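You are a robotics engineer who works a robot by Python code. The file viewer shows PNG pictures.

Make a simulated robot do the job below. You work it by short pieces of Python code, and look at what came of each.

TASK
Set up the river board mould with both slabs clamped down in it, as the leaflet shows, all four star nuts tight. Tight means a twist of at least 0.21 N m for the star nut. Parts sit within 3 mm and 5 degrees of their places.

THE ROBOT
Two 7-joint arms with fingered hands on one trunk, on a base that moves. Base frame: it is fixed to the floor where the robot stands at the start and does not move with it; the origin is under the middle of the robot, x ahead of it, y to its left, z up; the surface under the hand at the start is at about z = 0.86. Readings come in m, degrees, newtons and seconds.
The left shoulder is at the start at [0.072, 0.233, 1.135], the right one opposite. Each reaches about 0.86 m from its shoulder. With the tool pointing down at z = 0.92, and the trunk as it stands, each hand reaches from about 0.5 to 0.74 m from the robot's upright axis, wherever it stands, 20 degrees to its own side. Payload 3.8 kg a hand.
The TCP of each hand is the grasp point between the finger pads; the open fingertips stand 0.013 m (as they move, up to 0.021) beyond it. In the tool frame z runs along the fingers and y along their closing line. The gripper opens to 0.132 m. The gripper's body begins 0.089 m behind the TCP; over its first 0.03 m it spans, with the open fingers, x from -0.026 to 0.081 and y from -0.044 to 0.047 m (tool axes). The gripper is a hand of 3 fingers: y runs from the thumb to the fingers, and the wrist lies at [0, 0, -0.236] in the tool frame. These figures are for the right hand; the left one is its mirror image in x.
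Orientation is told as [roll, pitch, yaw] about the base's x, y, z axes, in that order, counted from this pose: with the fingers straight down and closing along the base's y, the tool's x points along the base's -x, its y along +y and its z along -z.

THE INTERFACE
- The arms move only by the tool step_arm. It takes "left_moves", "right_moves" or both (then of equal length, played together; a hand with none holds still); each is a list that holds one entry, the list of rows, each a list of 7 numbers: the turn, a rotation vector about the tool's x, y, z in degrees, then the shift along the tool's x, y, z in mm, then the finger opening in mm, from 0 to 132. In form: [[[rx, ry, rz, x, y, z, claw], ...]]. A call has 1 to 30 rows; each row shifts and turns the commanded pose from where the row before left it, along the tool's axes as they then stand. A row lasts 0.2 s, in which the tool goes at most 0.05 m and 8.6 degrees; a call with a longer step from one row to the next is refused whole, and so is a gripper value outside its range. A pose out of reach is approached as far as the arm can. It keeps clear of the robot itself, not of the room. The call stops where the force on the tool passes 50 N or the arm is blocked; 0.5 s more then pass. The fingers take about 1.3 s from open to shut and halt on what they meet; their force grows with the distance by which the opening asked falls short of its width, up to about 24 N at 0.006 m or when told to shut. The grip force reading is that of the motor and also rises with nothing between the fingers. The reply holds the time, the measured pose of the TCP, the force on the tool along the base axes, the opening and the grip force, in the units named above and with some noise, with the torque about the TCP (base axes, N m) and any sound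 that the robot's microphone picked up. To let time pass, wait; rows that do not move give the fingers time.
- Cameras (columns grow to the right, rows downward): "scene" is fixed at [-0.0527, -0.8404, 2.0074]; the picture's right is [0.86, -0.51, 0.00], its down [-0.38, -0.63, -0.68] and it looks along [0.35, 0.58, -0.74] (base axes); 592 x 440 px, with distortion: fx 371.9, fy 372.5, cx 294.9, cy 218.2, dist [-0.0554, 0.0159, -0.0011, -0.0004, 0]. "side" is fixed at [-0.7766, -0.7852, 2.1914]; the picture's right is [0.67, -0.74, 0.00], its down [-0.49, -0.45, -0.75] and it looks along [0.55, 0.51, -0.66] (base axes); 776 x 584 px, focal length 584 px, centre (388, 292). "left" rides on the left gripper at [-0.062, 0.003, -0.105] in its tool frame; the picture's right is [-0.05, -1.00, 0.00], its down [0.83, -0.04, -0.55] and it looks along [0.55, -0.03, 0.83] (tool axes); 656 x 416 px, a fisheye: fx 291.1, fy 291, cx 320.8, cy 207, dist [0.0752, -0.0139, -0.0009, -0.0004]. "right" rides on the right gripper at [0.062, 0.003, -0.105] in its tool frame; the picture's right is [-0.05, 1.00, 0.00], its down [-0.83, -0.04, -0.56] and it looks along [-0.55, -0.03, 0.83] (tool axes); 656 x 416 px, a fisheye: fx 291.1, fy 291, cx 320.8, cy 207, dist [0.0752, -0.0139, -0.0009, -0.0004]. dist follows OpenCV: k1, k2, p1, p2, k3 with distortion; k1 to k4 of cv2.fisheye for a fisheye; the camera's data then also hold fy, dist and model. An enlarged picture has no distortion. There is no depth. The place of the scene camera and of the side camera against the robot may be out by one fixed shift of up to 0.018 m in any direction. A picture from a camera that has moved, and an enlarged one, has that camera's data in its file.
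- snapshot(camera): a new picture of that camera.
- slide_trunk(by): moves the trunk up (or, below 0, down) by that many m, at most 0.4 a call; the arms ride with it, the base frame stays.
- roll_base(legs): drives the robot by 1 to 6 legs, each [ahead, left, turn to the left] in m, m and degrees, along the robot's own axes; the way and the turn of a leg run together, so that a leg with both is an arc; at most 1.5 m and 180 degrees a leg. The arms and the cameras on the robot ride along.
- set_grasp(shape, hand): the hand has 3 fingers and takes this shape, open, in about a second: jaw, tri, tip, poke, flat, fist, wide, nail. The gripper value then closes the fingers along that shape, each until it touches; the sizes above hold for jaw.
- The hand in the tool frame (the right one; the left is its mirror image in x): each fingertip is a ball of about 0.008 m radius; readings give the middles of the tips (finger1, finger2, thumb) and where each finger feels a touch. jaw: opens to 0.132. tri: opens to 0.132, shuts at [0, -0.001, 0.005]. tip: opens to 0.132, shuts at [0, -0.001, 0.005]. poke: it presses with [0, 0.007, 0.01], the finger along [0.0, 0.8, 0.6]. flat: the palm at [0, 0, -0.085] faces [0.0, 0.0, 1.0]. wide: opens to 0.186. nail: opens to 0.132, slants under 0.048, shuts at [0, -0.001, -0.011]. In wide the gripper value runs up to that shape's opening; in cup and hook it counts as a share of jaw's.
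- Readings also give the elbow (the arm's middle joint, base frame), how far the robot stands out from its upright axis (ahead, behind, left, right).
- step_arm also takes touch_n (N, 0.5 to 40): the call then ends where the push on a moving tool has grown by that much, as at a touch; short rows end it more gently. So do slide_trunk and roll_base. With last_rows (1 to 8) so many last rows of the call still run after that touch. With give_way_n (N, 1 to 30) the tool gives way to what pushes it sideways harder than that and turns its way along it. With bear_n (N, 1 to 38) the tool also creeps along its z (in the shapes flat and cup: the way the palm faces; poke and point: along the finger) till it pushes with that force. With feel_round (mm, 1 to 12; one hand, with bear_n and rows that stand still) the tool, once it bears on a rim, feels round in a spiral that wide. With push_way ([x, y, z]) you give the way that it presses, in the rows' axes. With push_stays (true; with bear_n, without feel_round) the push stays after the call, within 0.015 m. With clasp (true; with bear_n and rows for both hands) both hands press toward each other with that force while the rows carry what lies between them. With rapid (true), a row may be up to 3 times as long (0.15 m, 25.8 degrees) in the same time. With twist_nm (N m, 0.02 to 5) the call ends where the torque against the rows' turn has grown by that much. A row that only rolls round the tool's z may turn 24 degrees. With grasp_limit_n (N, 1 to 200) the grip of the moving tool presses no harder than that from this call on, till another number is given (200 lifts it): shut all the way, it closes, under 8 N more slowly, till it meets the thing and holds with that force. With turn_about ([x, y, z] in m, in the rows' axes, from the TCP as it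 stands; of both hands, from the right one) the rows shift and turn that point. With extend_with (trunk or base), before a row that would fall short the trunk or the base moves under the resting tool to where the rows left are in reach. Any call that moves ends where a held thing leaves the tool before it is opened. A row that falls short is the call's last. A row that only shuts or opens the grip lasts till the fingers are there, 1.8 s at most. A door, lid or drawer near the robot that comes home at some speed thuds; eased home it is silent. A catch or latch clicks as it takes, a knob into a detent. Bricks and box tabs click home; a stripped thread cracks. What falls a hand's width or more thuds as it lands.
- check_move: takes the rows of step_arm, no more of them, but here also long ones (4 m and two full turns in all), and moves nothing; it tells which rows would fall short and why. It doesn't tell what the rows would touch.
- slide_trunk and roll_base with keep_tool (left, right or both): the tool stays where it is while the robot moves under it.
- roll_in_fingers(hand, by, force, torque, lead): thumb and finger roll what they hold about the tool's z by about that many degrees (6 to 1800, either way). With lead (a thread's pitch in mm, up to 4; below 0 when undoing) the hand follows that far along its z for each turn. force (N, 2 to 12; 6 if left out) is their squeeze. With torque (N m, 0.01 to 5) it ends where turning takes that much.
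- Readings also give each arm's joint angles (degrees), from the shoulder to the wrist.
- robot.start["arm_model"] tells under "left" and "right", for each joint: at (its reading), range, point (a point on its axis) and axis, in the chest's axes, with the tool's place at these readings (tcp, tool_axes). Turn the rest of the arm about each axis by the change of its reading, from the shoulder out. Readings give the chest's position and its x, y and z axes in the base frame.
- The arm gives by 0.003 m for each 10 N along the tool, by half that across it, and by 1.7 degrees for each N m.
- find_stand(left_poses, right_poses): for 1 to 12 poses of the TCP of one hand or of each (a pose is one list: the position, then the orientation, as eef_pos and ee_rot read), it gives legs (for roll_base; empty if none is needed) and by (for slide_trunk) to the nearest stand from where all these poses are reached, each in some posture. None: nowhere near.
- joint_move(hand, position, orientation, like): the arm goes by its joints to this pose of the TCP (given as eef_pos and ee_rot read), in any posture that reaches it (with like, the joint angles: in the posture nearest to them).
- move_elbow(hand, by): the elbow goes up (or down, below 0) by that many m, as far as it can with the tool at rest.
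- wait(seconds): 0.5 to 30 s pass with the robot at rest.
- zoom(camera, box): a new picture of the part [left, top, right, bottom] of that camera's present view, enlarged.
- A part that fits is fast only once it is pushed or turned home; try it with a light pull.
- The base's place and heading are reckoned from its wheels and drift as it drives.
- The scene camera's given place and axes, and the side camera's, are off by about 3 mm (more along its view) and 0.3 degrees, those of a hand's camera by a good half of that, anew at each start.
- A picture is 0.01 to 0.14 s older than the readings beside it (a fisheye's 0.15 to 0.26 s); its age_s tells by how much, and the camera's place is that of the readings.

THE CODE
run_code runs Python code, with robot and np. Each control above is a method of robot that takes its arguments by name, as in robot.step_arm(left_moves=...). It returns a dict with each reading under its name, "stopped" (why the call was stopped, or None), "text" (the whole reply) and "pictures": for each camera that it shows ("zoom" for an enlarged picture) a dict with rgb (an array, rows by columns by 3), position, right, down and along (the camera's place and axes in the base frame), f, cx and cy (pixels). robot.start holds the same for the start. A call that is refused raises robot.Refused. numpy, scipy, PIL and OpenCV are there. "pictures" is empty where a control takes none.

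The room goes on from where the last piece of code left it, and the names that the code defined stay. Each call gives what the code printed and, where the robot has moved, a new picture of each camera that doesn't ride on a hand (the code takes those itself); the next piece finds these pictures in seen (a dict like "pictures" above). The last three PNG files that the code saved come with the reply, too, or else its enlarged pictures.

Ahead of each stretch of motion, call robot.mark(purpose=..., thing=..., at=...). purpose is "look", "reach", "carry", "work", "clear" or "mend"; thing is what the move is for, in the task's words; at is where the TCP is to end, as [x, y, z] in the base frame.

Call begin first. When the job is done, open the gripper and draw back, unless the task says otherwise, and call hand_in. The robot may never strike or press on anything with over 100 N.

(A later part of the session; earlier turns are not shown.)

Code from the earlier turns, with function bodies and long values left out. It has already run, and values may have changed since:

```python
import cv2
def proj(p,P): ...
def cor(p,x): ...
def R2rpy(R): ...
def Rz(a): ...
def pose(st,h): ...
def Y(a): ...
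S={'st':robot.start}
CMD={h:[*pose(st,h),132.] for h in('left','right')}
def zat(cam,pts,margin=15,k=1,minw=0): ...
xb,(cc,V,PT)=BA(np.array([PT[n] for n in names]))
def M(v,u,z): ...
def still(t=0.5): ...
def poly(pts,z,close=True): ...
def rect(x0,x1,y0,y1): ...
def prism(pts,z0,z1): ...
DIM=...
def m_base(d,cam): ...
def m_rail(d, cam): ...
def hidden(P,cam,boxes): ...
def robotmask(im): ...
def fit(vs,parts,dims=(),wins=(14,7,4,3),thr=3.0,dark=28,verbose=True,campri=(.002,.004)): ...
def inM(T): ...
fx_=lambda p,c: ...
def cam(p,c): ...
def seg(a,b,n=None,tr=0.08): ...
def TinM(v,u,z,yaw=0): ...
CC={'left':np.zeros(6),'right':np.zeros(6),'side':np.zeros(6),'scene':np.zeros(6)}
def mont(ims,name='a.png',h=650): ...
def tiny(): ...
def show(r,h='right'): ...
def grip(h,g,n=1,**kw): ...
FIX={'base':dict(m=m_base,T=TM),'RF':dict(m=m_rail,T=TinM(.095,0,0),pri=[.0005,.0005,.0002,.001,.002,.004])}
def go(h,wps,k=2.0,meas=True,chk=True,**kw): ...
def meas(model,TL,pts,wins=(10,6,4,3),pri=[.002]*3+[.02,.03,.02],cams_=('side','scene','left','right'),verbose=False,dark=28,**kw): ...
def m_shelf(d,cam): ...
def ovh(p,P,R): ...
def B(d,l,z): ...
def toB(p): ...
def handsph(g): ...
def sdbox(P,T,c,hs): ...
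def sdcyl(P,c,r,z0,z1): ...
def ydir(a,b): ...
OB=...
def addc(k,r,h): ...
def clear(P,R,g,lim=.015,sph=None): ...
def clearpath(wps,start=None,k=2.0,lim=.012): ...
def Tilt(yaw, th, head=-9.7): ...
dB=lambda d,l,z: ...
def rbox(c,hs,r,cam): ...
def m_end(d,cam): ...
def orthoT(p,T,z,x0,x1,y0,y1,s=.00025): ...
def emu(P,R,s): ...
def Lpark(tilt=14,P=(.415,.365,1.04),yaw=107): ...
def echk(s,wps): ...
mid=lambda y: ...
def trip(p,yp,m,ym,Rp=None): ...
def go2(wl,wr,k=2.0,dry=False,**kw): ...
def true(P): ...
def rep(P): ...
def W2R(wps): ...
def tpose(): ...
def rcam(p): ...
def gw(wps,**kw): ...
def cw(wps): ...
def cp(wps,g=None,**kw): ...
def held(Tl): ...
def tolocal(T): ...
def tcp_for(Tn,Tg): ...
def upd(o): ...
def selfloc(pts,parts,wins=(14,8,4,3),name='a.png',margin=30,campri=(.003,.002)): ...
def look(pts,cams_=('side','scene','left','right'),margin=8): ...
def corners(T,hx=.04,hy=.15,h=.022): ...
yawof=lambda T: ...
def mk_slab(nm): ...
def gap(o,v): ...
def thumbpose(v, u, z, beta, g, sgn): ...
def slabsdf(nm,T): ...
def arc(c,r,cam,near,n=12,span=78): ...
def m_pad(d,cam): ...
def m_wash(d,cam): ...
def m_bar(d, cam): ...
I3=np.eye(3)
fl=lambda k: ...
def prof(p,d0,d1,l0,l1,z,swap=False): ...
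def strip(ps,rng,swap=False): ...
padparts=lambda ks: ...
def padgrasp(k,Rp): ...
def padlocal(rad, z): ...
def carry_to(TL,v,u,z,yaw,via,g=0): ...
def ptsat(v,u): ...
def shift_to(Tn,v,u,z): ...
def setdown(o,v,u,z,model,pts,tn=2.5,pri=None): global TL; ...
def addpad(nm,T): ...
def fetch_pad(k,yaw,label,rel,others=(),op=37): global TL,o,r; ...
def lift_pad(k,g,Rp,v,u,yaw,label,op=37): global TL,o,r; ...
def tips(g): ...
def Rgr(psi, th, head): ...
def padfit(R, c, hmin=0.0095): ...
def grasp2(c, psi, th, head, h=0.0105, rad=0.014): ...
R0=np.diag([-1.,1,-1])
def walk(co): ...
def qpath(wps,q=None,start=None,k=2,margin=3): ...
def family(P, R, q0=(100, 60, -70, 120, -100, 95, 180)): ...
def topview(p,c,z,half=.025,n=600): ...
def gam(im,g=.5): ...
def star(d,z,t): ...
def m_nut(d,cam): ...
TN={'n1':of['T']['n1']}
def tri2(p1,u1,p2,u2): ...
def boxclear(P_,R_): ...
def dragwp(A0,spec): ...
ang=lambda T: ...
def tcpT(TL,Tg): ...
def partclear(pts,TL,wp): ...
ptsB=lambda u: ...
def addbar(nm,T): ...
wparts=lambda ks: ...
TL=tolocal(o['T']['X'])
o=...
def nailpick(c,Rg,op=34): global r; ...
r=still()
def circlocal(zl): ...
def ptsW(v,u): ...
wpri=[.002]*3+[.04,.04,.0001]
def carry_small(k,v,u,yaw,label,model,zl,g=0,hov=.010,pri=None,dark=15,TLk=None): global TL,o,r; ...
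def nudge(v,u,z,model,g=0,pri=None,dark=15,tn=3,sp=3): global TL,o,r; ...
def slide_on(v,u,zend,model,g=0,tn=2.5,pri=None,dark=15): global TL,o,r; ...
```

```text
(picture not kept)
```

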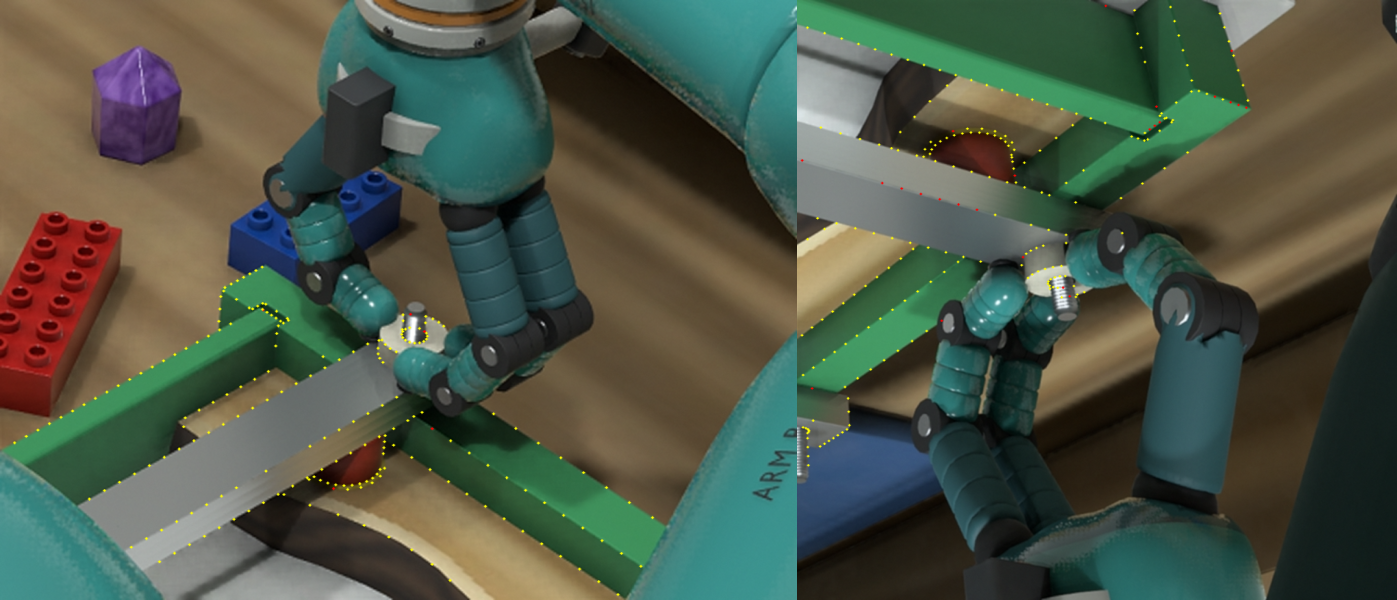

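```python
handsph_tip=handsph;SHAPE=['nail']
def handsph(g):
    if SHAPE[0]!='nail' or g>50: return handsph_tip(g)
    S_=[]
    def chain(x,pts,rs):
        for i in range(len(pts)-1):
            for t in np.linspace(0,1,5): S_.append([x,*(np.array(pts[i])*(1-t)+np.array(pts[i+1])*t),rs[i]*(1-t)+rs[i+1]*t])
    y=g/2000+.008
    for x in(-.012,.012): chain(x,[(y,-.011),(y+.021,-.020),(y*.7+.040,-.050),(.029,-.09)],[.008,.009,.010,.012])
    chain(0,[(-y-.0005,-.012),(-y-.022,-.022),(-y*.7-.044,-.048),(-.029,-.09)],[.008,.009,.010,.013])
    return np.vstack([S_,handsph_tip(g)[45:]])
print(len(handsph_tip(20)))
def addwash(nm,T):
    FIX[nm]=dict(m=m_wash,T=(I3,T[1]),pri=[.0005,.0005,.0003,.001,.001,.0001],dark=15);OB[nm]=lambda P,c=T[1]:sdcyl(P,c,.012,.935,.943)
def fetch_small(k,yaw,label,prev,parts,op=34,rel=32,zg=.868,hov=.016,up_=.036):
    global r,o
    P,R=tpose();Rg=Y(yaw);Pg=np.r_[PT[k][:2],zg];y0=R2rpy(R)[2]%360
    dv=(Pg-P)*[1,1,0];L=np.linalg.norm(dv);dv/=L
    a=P+dv*.05;a[2]=P[2]+up_+.014;b=P+dv*L*.55;b[2]=a[2]
    wp=[(P+[0,0,up_],R,rel,16),(a,Y(y0+(yaw-y0)*.1),op,34),(b,Y(y0+(yaw-y0)*.6),op,42),(Pg-dv*.03+[0,0,.06],Rg,op,42),(Pg+[0,0,hov+.018],Rg,op,22),(Pg+[0,0,hov],Rg,op,11)]
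    c=cw(wp+[(Pg,Rg,op)]);cl=cp(wp+[(Pg-[0,0,.007*(zg<.87)],Rg,op)],rel);print(c,cl)
    assert 'every' in c[1] and all(x[0]>3 for kk,x in cl.items() if kk in('shelf','leaflet') or (kk in PT and kk!=k))
    robot.mark(purpose='clear',thing=prev,at=list(rep(wp[0][0])))
    if rel!=CMD['right'][2]: r=grip('right',rel)
    robot.mark(purpose='reach',thing=label,at=list(rep(Pg)))
    r=gw(wp);r=still()
    o=selfloc([PT[k]+[a_,b_,0] for a_ in(-.03,.05) for b_ in(-.05,.05)],parts,wins=(30,14,8,4),margin=20,campri=(.003,.001))
    print(tpose()[0]-Pg);return Rg
addwash('wFL',o['T']['X'])
Rg=fetch_small('w4',163,'second white spacer','first white spacer',wparts(['w4']))
```

```text
60
(24, 'every row is in reach') {'studs': (11.5, 0), 'BL': (5.0, 0), 'wFL': (3.8, 0), 'floor': (-2.0, 23), 'n2': (8.7, 23), 'w4': (5.5, 23)}
t=365.5 | pos [0.6089, 0.1272, 0.9316] rot [0.1, 0.2, 172.3] F [-1.0, -0.1, -0.5] M [0.02, -0.04, -0.02] w 0.0301 gf 0.1 q [122, 13, -79, 64, -80, 88, -10] elbz 1.1732
t=370.4 | pos [0.5511, -0.5158, 0.8843] rot [0.3, -0.2, 163.7] F [0.0, -0.5, -0.8] M [0.01, 0.0, -0.02] w 0.0336 gf 0.0 q [89, 96, -77, 89, -78, 77, -66] elbz 1.1796
   err mm [ 1.3  0.5 -0.2] deg [-0.23  0.28  0.33]
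 v0 w4 n=64 in=58 med=0.23;
 cam right [-1.1 -0.2  0.3] [-0.   -0.01  0.  ]
off [-2.7 -4.1 -0.3]
[0.0003 0.0001 0.0163]
at 371 s; pictures: scene, side, a.png
```

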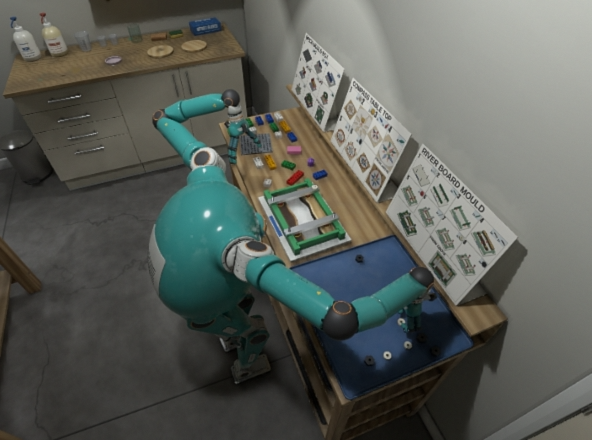

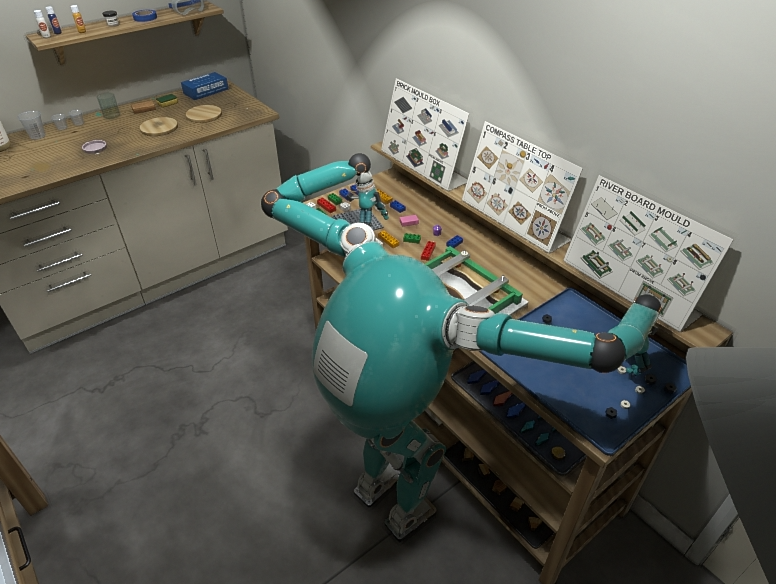

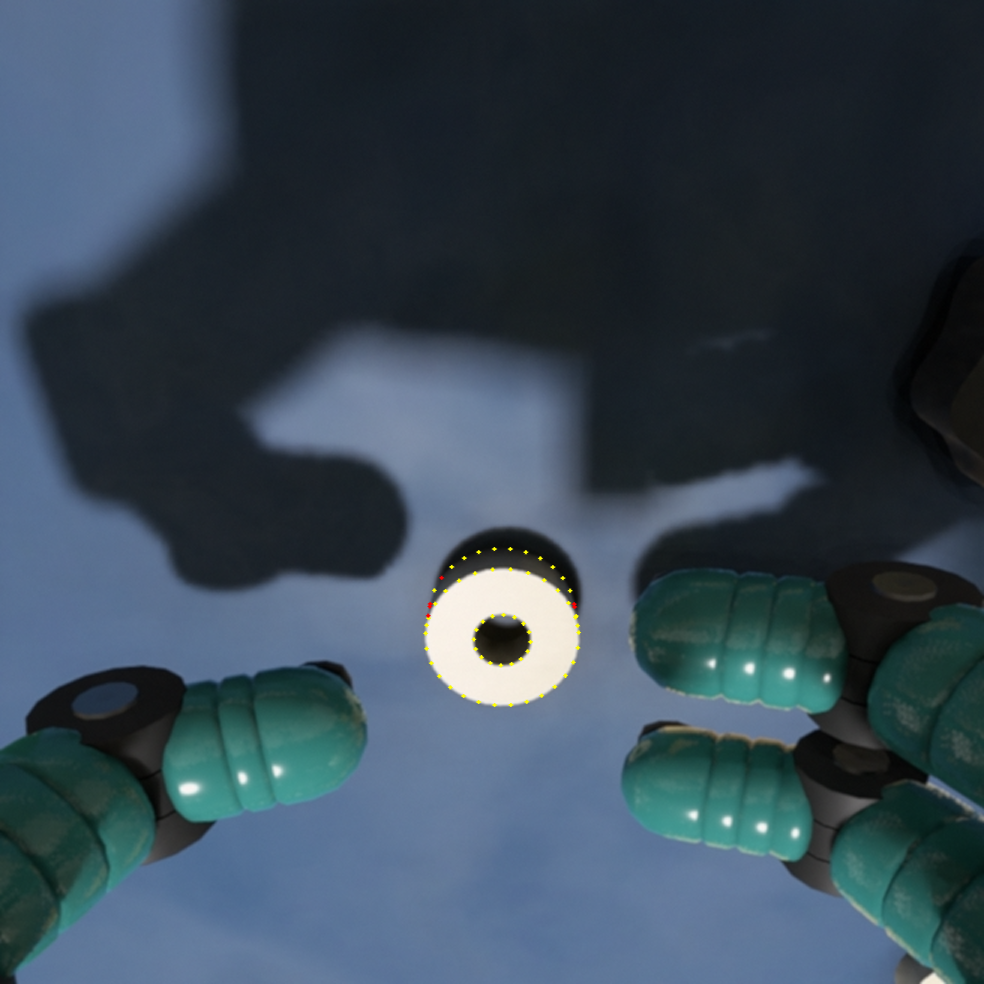

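```python
def nailpick(c,Rg,op=34):
    global r
    Pg=np.r_[c[:2],.8605]-Rg@[0.001,-.0005,0]
    r=gw([(Pg+[0,0,.008],Rg,op,5),(Pg-[0,0,.002],Rg,op,3)],k=1,touch_n=3)
    print('touch z',tpose()[0]-Pg)
    r=grip('right',0,n=2,grasp_limit_n=5,bear_n=3);P,R=pose(r,'right');CMD['right'][:2]=[P,R]
    print(r['right_fingertips'],tpose()[0]-Pg)
    assert .013<r['right_grip_width']<.021 and '-' not in [x.strip(' ]') for x in [l for l in r['text'].split('\n') if l.startswith('right_touch')][0].split(',')]
nailpick(PT['w4'],Rg)
carry_small('w4',-.095,.09,178,'second white spacer',m_wash,-.004,TLk=(R0.copy(),circlocal(-.004)[1]+[.001,-.0005,0]))
```

```text
t=372.8 | pos [0.5504, -0.5167, 0.8609] rot [-0.2, -0.1, 163.4] F [-0.1, -0.4, 1.3] M [-0.03, 0.03, 0.01] w 0.0334 gf 0.0 q [86, 95, -78, 89, -78, 73, -65] elbz 1.1756
   > right_touch: [[0.0123, 0.0199, -0.0037], [-0.0111, 0.0198, -0.0031], -]
   err mm [ 0.6 -0.5  2.1] deg [0.22 0.04 0.03]
touch z [ 0.0006 -0.0005  0.0001]
t=373.9 | pos [0.5502, -0.5166, 0.8612] rot [-0.2, -0.1, 163.4] F [-0.1, -1.0, 2.6] M [0.01, -0.03, 0.0] w 0.0165 gf 5.1 q [86, 95, -78, 89, -78, 73, -65] elbz 1.1756
   > right_touch: [[0.0081, 0.0108, -0.0053], -, [-0.0003, -0.0133, -0.0074]]
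[[0.0127, 0.0136, -0.0112], [-0.0124, 0.0149, -0.0111], [-0.0002, -0.0202, -0.0119]] [ 0.0004 -0.0004  0.0004]
Traceback (most recent call last):
  File "code147", line 9, in <module>
    nailpick(PT['w4'],Rg)
    ~~~~~~~~^^^^^^^^^^^^^
  File "code147", line 8, in nailpick
    assert .013<r['right_grip_width']<.021 and '-' not in [x.strip(' ]') for x in [l for l in r['text'].split('\n') if l.startswith('right_touch')][0].split(',')]
           ^^^^^^^^^^^^^^^^^^^^^^^^^^^^^^^^^^^^^^^^^^^^^^^^^^^^^^^^^^^^^^^^^^^^^^^^^^^^^^^^^^^^^^^^^^^^^^^^^^^^^^^^^^^^^^^^^^^^^^^^^^^^^^^^^^^^^^^^^^^^^^^^^^^^^^^
AssertionError
at 374 s; pictures: scene, side
```

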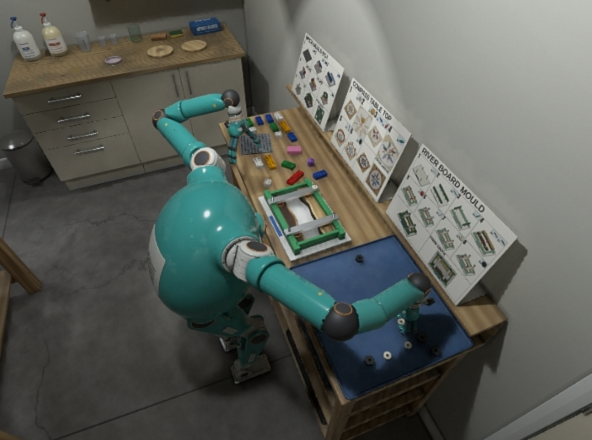

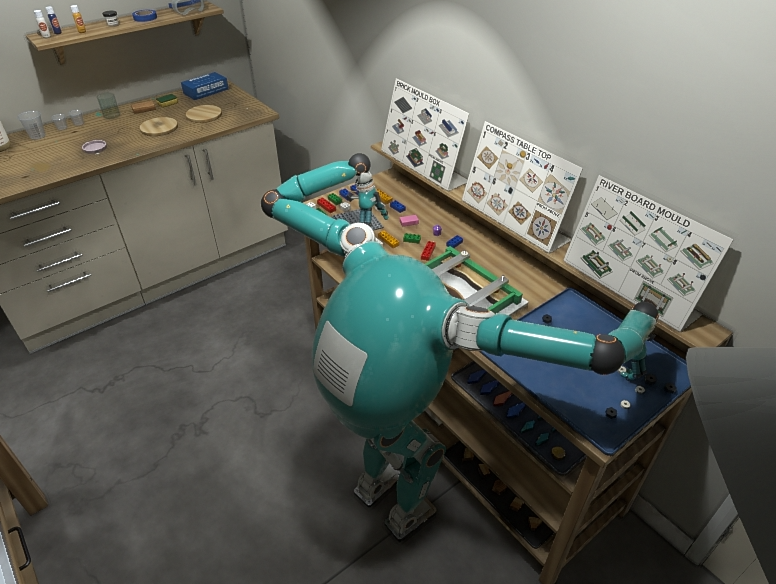

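```python
r=still();show(r);print(r['right_fingertips']);P,R=tpose()
vs=look([P+[a,b,c_z] for a in(-.03,.03) for b in(-.03,.03) for c_z in(-.005,.03)],('scene','right'));mont([v[1]['rgb'] for v in vs],h=650)
```

```text
t=374.4 | pos [0.5503, -0.5164, 0.8609] rot [-0.1, -0.1, 163.4] F [0.1, -1.0, 2.7] M [-0.03, 0.01, 0.02] w 0.0161 gf 4.6 q [86, 95, -78, 89, -78, 73, -65] elbz 1.1738
   > right_touch: [[0.0087, 0.0111, -0.0061], [-0.0071, 0.0094, -0.0054], [-0.0011, -0.0118, -0.0113]]
[[0.0122, 0.0147, -0.0115], [-0.0124, 0.0149, -0.0111], [0.0005, -0.0197, -0.0118]]
at 374 s; pictures: scene, side, a.png
```

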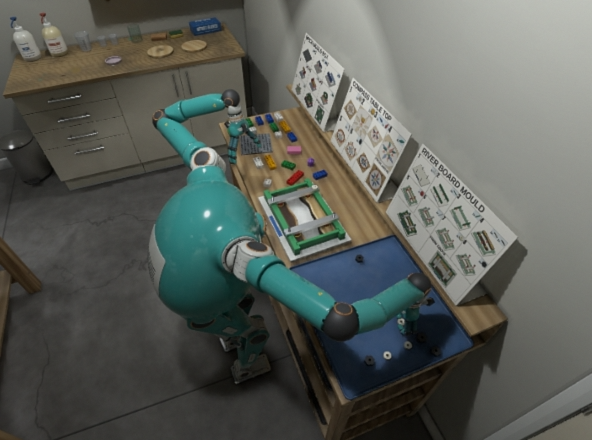

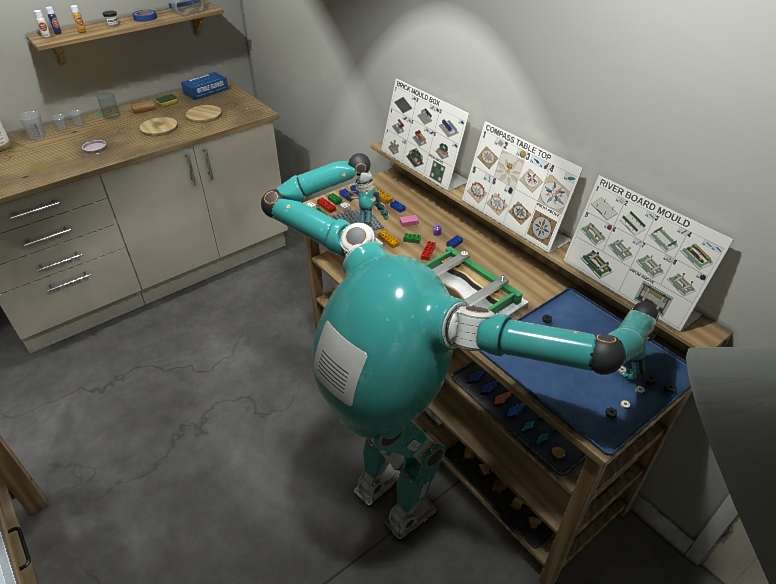

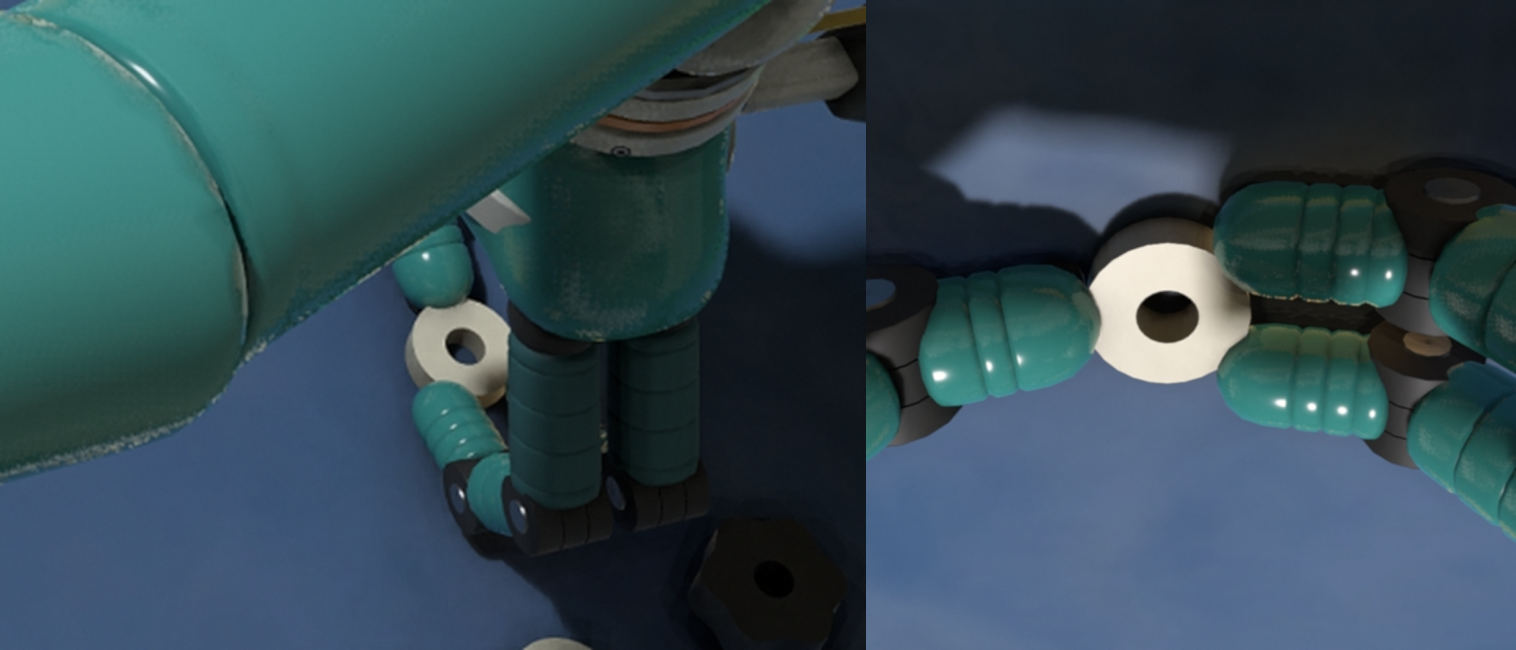

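```python
def nailpick(c,Rg,op=34):
    global r
    Pg=np.r_[c[:2],.8605]-Rg@[0.001,-.0005,0]
    r=gw([(Pg+[0,0,.008],Rg,op,5),(Pg-[0,0,.003],Rg,op,3)],k=1,touch_n=3)
    print('touch z',tpose()[0]-Pg)
    r=grip('right',0,n=4,grasp_limit_n=5,bear_n=3);P,R=pose(r,'right');CMD['right'][:2]=[P,R]
    print(r['right_fingertips'],tpose()[0]-Pg)
    assert .013<r['right_grip_width']<.021 and r['text'].count('right_touch') and not any(t is None or isinstance(t,str) for t in r['right_touch'])
print(r['right_touch'])
wl=lambda:(R0.copy(),circlocal(-.004)[1]+[.001,-.0005,0])
carry_small('w4',-.095,.09,178,'second white spacer',m_wash,-.004,TLk=wl())
```

```text
[[0.0087, 0.0111, -0.0061], [-0.0071, 0.0094, -0.0054], [-0.0011, -0.0118, -0.0113]]
{'floor': (-1.8, 0), 'n2': (11.3, 0)}
t=380.1 | pos [0.4267, 0.1521, 0.9614] rot [0.0, 0.3, 177.7] F [-0.3, 0.1, 0.1] M [0.0, 0.01, -0.01] w 0.0154 gf 5.7 q [125, 13, -74, 97, -78, 87, 17] elbz 1.2067
   > right_touch: [[0.0059, 0.0092, -0.0077], [-0.0084, 0.009, -0.0103], [-0.0012, -0.012, -0.0119]]
   err mm [3.3 0.1 0.1] deg [-0.01 -0.3  -0.67]
part in mould (array([-90.87,  91.78,  84.12]), array([  -1.  ,    0.4 , -174.91]))
at 381 s; pictures: scene, side, t.png, a.png
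```

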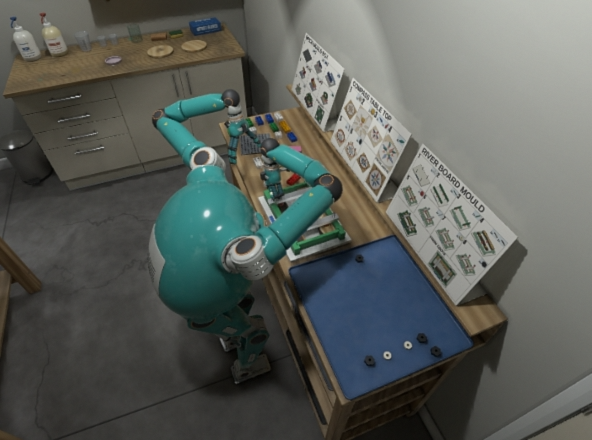

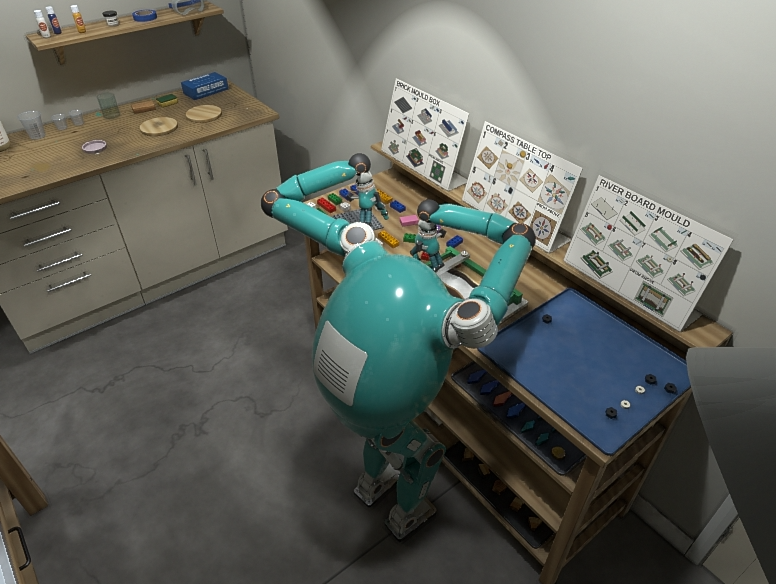

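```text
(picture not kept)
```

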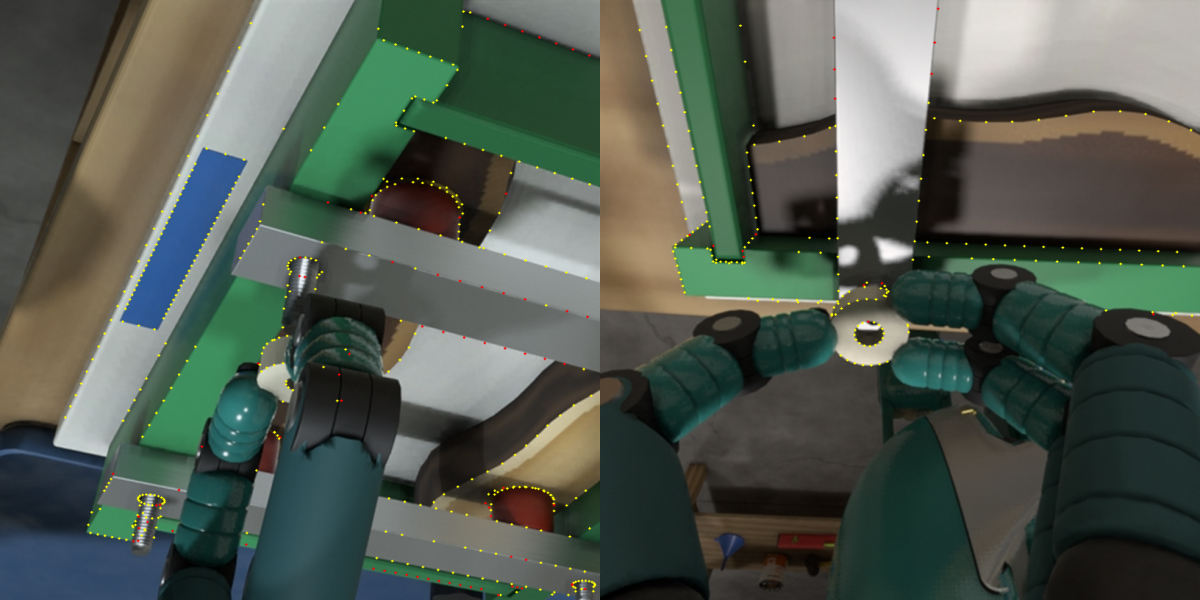

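```python
def put_wash(v,u):
    nudge(v,u,.078,m_wash);e=inM(o['T']['X'])[0][:2]-[v*1000,u*1000]
    if np.linalg.norm(e)<1.1: slide_on(v,u,.0553,m_wash)
    mont(o['ov'],h=450)
put_wash(-.095,.09)
```

```text
t=381.8 | pos [0.422, 0.1517, 0.9542] rot [-0.2, 0.3, 178.3] F [0.4, 0.2, -0.5] M [0.02, 0.01, 0.02] w 0.0154 gf 4.9 q [125, 13, -74, 99, -78, 86, 18] elbz 1.2035
   > right_touch: [[0.0074, 0.0093, -0.0079], [-0.0084, 0.0095, -0.0105], [-0.0016, -0.0115, -0.0119]]
   err mm [-0.4  0.9 -1.3] deg [ 0.1 -0.   0.6]
part in mould (array([-95.87,  90.26,  77.29]), array([  -1.91,    0.75, -174.32]))
t=384.8 | pos [0.4225, 0.1497, 0.9314] rot [-0.1, 0.3, 178.3] F [0.1, 1.0, 0.8] M [0.0, 0.03, -0.01] w 0.0161 gf 5.2 q [123, 13, -76, 99, -81, 84, 18] elbz 1.1914
   > right_touch: [[0.0067, 0.0088, -0.0083], [-0.0069, 0.0094, -0.008], [-0.0008, -0.0122, -0.0108]]
   > stopped in row 9 (right hand): the force on the tool changed by as much as was asked; the commanded pose now lies on the row's line, as far along as the tool got
part in mould (array([-94.29,  89.78,  55.45]), array([  -1.64,    0.35, -174.31]))
at 385 s; pictures: scene, side, t.png, a.png
```

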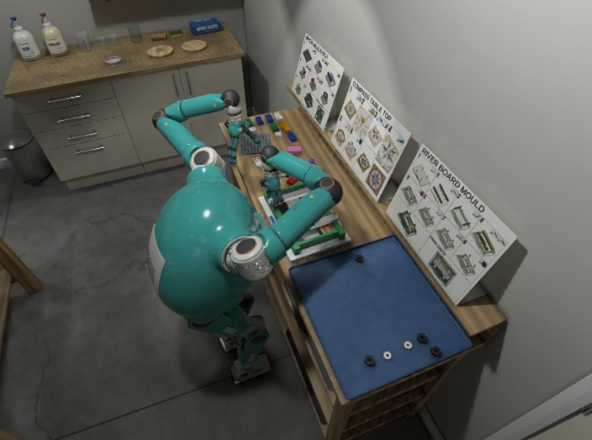

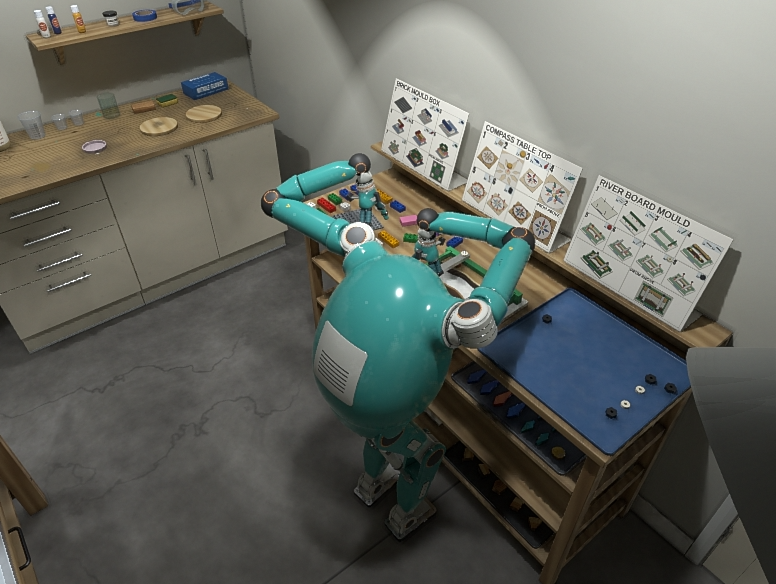

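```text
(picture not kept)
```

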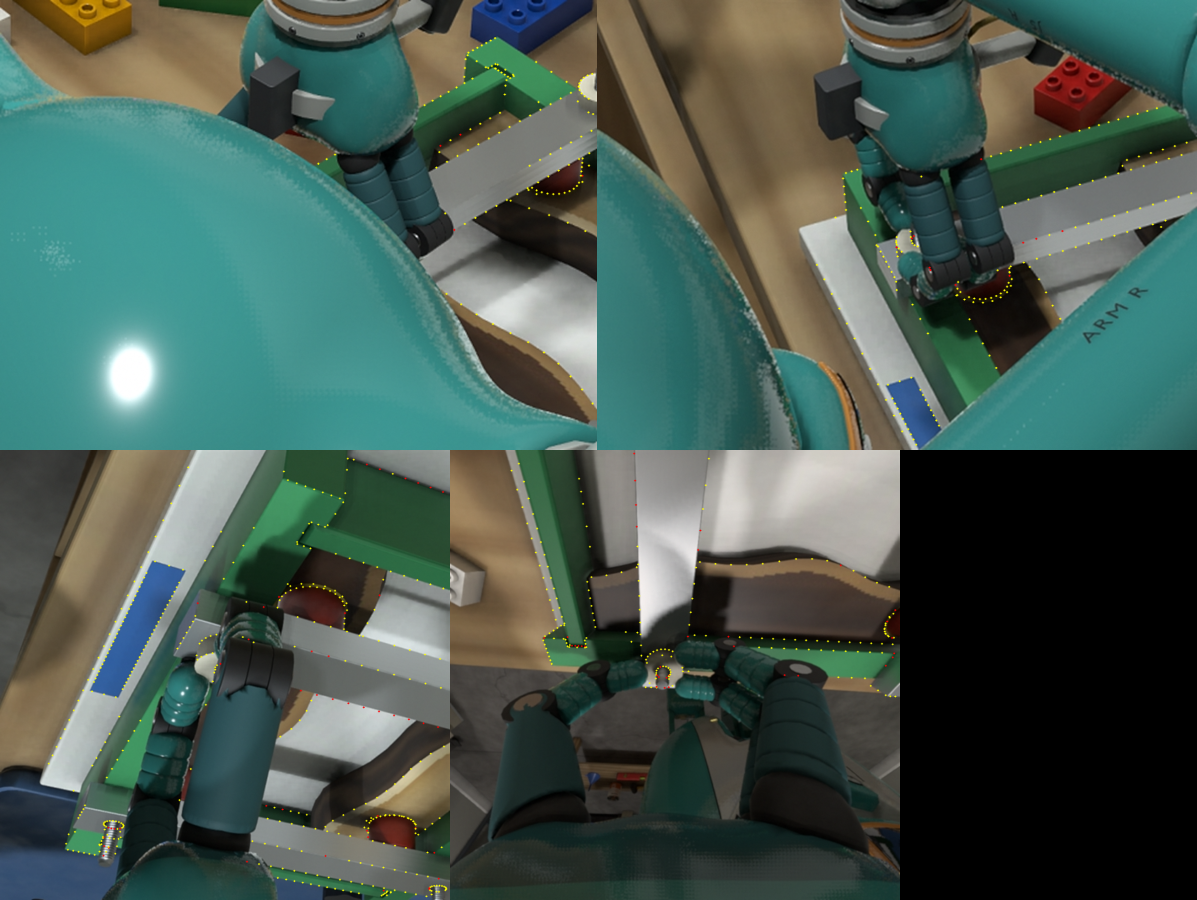

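```python
addwash('wNL',o['T']['X'])
Rg=fetch_small('w2',170,'third white spacer','second white spacer',wparts(['w2']))
```

```text
(26, 'every row is in reach') {'studs': (10.9, 0), 'BL': (5.0, 0), 'wNL': (3.4, 0), 'floor': (-2.0, 25), 'w2': (5.5, 25)}
t=386.6 | pos [0.4226, 0.1497, 0.9312] rot [-0.2, 0.3, 178.3] F [-0.1, 0.0, 0.0] M [0.0, -0.02, 0.0] w 0.0316 gf 0.0 q [123, 13, -76, 99, -81, 84, 18] elbz 1.1914
t=392.3 | pos [0.5136, -0.591, 0.8862] rot [0.2, -0.1, 170.4] F [1.0, 0.2, 1.1] M [0.01, -0.03, -0.01] w 0.0332 gf 0.0 q [84, 102, -78, 82, -73, 75, -86] elbz 1.1902
   err mm [-1.3  0.3  2.5] deg [-0.18  0.13  0.03]
 v0 w2 n=64 in=59 med=0.20;
 cam right [-0.2 -2.3  0.1] [-0.   -0.01  0.  ]
off [-2.2 -5.   0.3]
[-0.0018 -0.0021  0.0185]
at 393 s; pictures: scene, side, a.png
```

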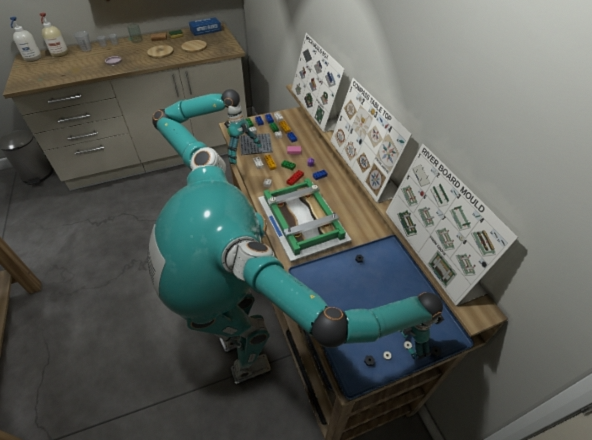

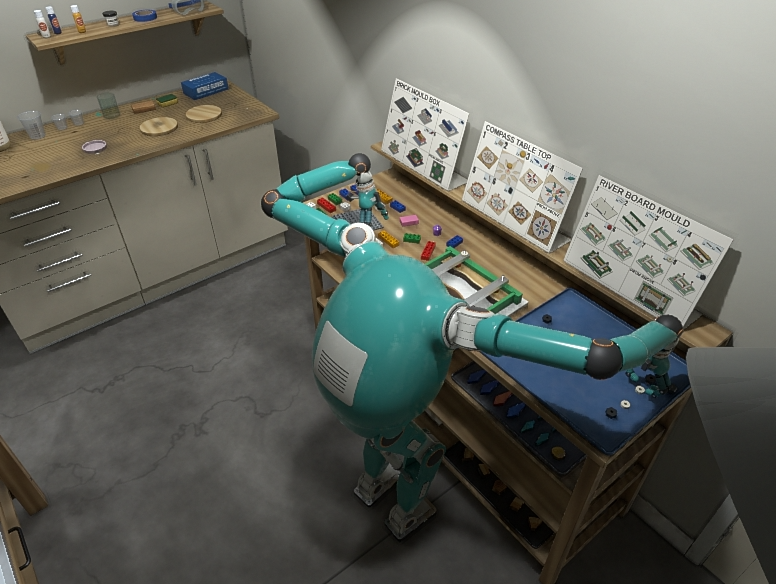

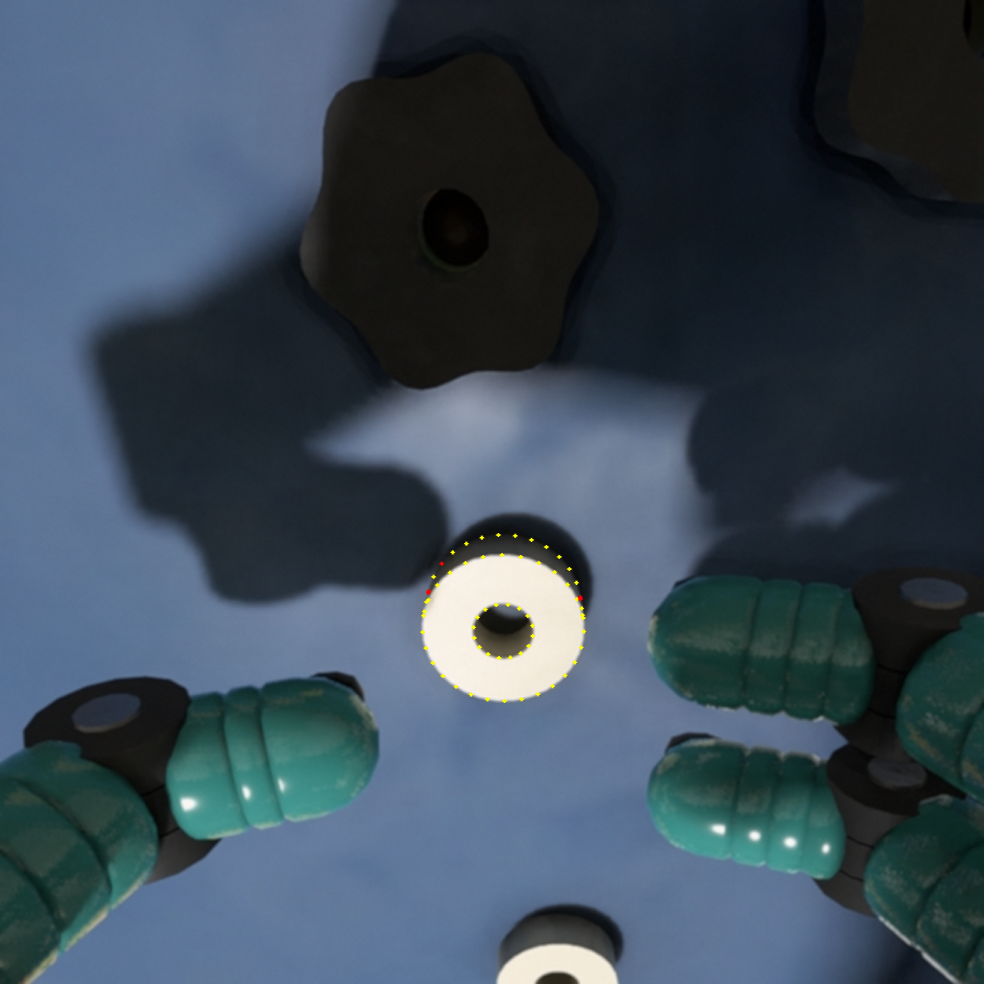

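```python
def nutangle(p,c):
    # turn angle of a star nut from the dark outline of its top face
    best=None;t=np.linspace(0,2*np.pi,96,endpoint=False);g_=cv2.GaussianBlur(p['rgb'].astype(np.float32).mean(2),(0,0),1.2)
    from scipy.ndimage import map_coordinates
    for a in range(0,60,3):
      for dx in(-.001,0,.001):
        for dy in(-.001,0,.001):
            q,tg=star(DIM,.019,t);n_=np.c_[tg[:,1],-tg[:,0],0*t];f_=lambda s:map_coordinates(g_,proj(p,(q+s*n_)@Rz(a).T+[c[0]+dx,c[1]+dy,.864])[:,::-1].T,order=1)
            sc_=np.sqrt(np.abs(f_(.0004)-f_(-.0004))).mean()
            if best is None or sc_>best[0]: best=(sc_,a,dx,dy)
    return (Rz(best[1]),np.array([c[0]+best[2],c[1]+best[3],.864]))
zr=rcam(zat('right',[PT[k]+[a,b,0] for k in('n2','n4','w2') for a in(-.02,.02) for b in(-.02,.02)],8,1.5))
zsd=cor(cam(zat('side',[PT[k] for k in('n2','n4','n3')],14,1.5),'side'),CC['side'])
npri=[.002,.002,.0001,.0001,.0001,.1]
pn={k:dict(m=m_nut,T=nutangle(zr if k!='n3' else zsd,PT[k]),pri=npri,dark=1) for k in('n2','n4','n3')}
of=fit([('right',zr),('side',zsd)],{**pn,**wparts(['w2','w3'])},wins=(12,6,4,3),campri=(.0005,.0005),thr=1)
for k in pn: TN[k]=of['T'][k];print(k,TN[k][1]-PT[k],ang(TN[k]));PT[k]=np.r_[TN[k][1][:2],.883]
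mont([gam(of['ov'][0],.7),of['ov'][1]],'b.png',h=600)
nailpick(PT['w2'],Rg)
carry_small('w2',.095,-.09,172,'third white spacer',m_wash,-.004,TLk=wl())
```

```text
v0 n2 n=62 in=62 med=0.26; v0 n4 n=75 in=73 med=0.25; v0 w2 n=64 in=59 med=0.21; v1 n2 n=71 in=69 med=0.19; v1 n4 n=54 in=45 med=0.43; v1 n3 n=79 in=77 med=0.09; v1 w2 n=64 in=63 med=0.13; v1 w3 n=64 in=62 med=0.14;
 cam right [-0.1  0.  -0.1] [-0. -0.  0.]
 cam side [-0.2  0.   0.1] [ 0.   -0.02 -0.01]
 part n2 sd mm [0.05 0.04 0.06] deg [0.01 0.01 0.21]
 part n4 sd mm [0.05 0.05 0.06] deg [0.01 0.01 0.17]
 part n3 sd mm [0.11 0.06 0.1 ] deg [0.01 0.01 0.39]
n2 [ 0.0002 -0.0007 -0.0187] 27.228014956088764
n4 [-0.0006 -0.0004 -0.0175] 52.86663553185841
n3 [-0.0001 -0.0005 -0.0186] 30.157485608214582
t=395.2 | pos [0.5135, -0.5891, 0.8616] rot [0.3, -0.1, 170.4] F [0.2, 0.4, 3.0] M [-0.02, 0.03, -0.02] w 0.0336 gf 0.1 q [82, 101, -79, 82, -74, 71, -86] elbz 1.1809
   > right_touch: [[0.012, 0.02, -0.0018], [-0.0111, 0.0201, -0.0031], [-0.0001, -0.0265, -0.0027]]
   > stopped in row 9 (right hand): the force on the tool changed by as much as was asked; the commanded pose now lies on the row's line, as far along as the tool got
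touch z [-0.0005  0.0002  0.0014]
t=396.5 | pos [0.5138, -0.5894, 0.8608] rot [0.2, 0.0, 170.3] F [0.2, 0.5, 3.0] M [0.02, 0.0, -0.01] w 0.0165 gf 5.2 q [82, 101, -79, 82, -74, 71, -85] elbz 1.1823
   > right_touch: [[0.0094, 0.0116, -0.006], [-0.0079, 0.0096, -0.0074], [-0.001, -0.0146, -0.0095]]
[[0.0121, 0.0148, -0.011], [-0.0124, 0.0141, -0.0112], [0.0003, -0.0189, -0.012]] [-0.0002 -0.0001  0.0006]
{'floor': (-1.2, 0)}
t=401.6 | pos [0.5886, -0.0498, 0.9611] rot [-0.7, 0.1, 172.3] F [0.3, 0.1, -0.5] M [-0.02, -0.03, 0.04] w 0.0158 gf 5.2 q [112, 44, -71, 97, -81, 92, -9] elbz 1.1782
   > right_touch: [[0.0076, 0.0087, -0.0078], [-0.0072, 0.0088, -0.0083], [0.0009, -0.0121, -0.012]]
   err mm [ 0.9 -0.2  0.4] deg [ 0.68 -0.19 -0.07]
part in mould (array([ 97.24, -88.31,  85.22]), array([ -2.17,  -0.73, 179.71]))
at 402 s; pictures: scene, side, b.png, t.png, a.png
```

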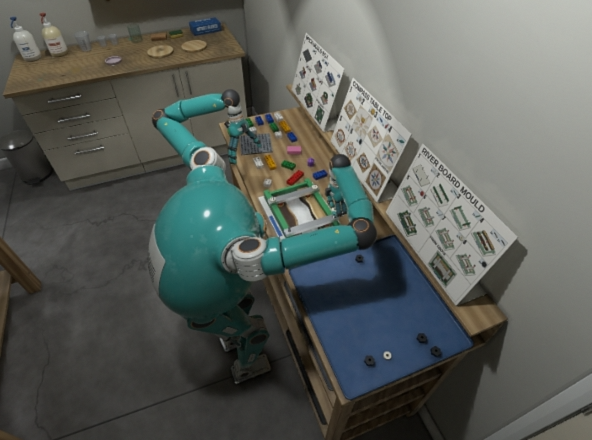

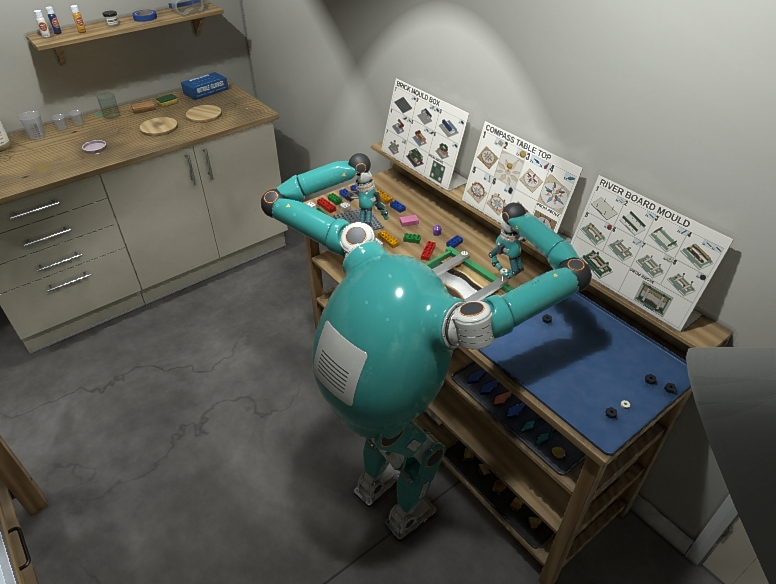

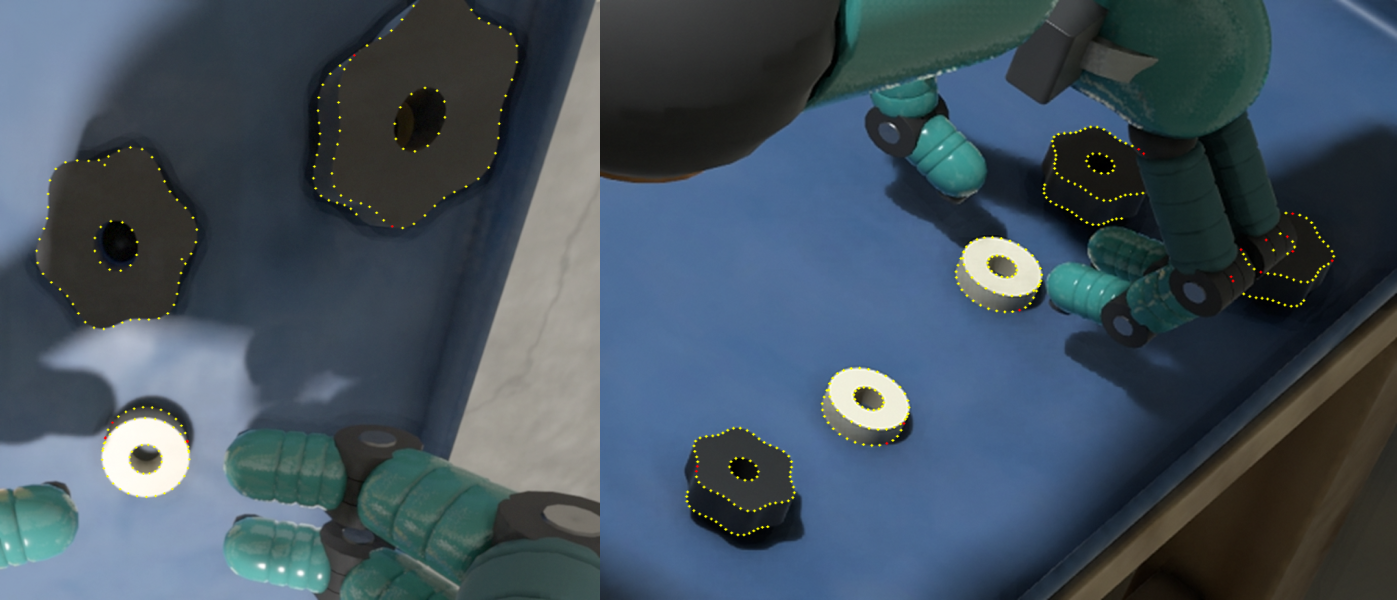

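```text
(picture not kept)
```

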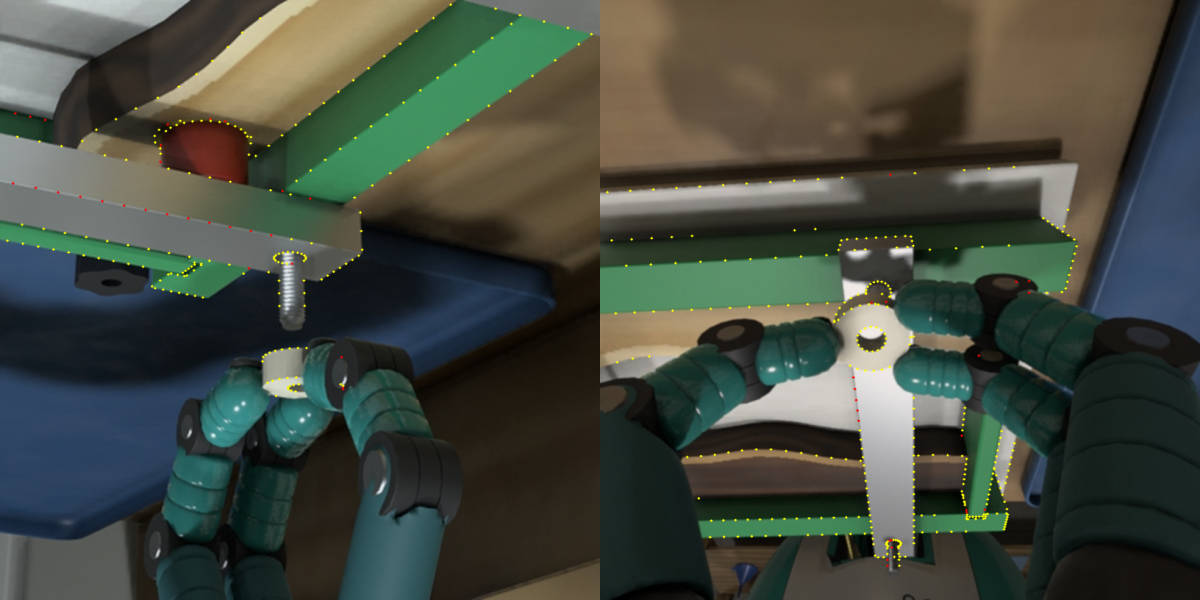

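```python
put_wash(.095,-.09)
```

```text
t=403.3 | pos [0.5871, -0.051, 0.9536] rot [-0.1, -0.2, 172.3] F [0.1, 0.0, 0.6] M [0.01, 0.01, -0.01] w 0.0158 gf 5.0 q [111, 44, -72, 98, -82, 92, -9] elbz 1.175
   > right_touch: [[0.008, 0.0096, -0.0085], [-0.0067, 0.0087, -0.0078], [-0.0006, -0.0121, -0.0122]]
   err mm [ 0.9  0.1 -0.1] deg [-0.55  0.38  0.  ]
part in mould (array([ 94.32, -89.21,  77.54]), array([ -1.88,  -0.76, 179.69]))
t=406.2 | pos [0.5871, -0.053, 0.9313] rot [-0.1, -0.2, 172.3] F [0.0, 0.9, 1.5] M [-0.01, 0.0, 0.0] w 0.0158 gf 4.7 q [109, 44, -73, 98, -84, 90, -8] elbz 1.1619
   > right_touch: [[0.0078, 0.0097, -0.0071], [-0.008, 0.0095, -0.0085], [0.0003, -0.0121, -0.0112]]
   > stopped in row 9 (right hand): the force on the tool changed by as much as was asked; the commanded pose now lies on the row's line, as far along as the tool got
part in mould (array([ 94.92, -90.68,  55.39]), array([ -1.15,  -0.4 , 179.68]))
at 407 s; pictures: scene, side, t.png, a.png
```

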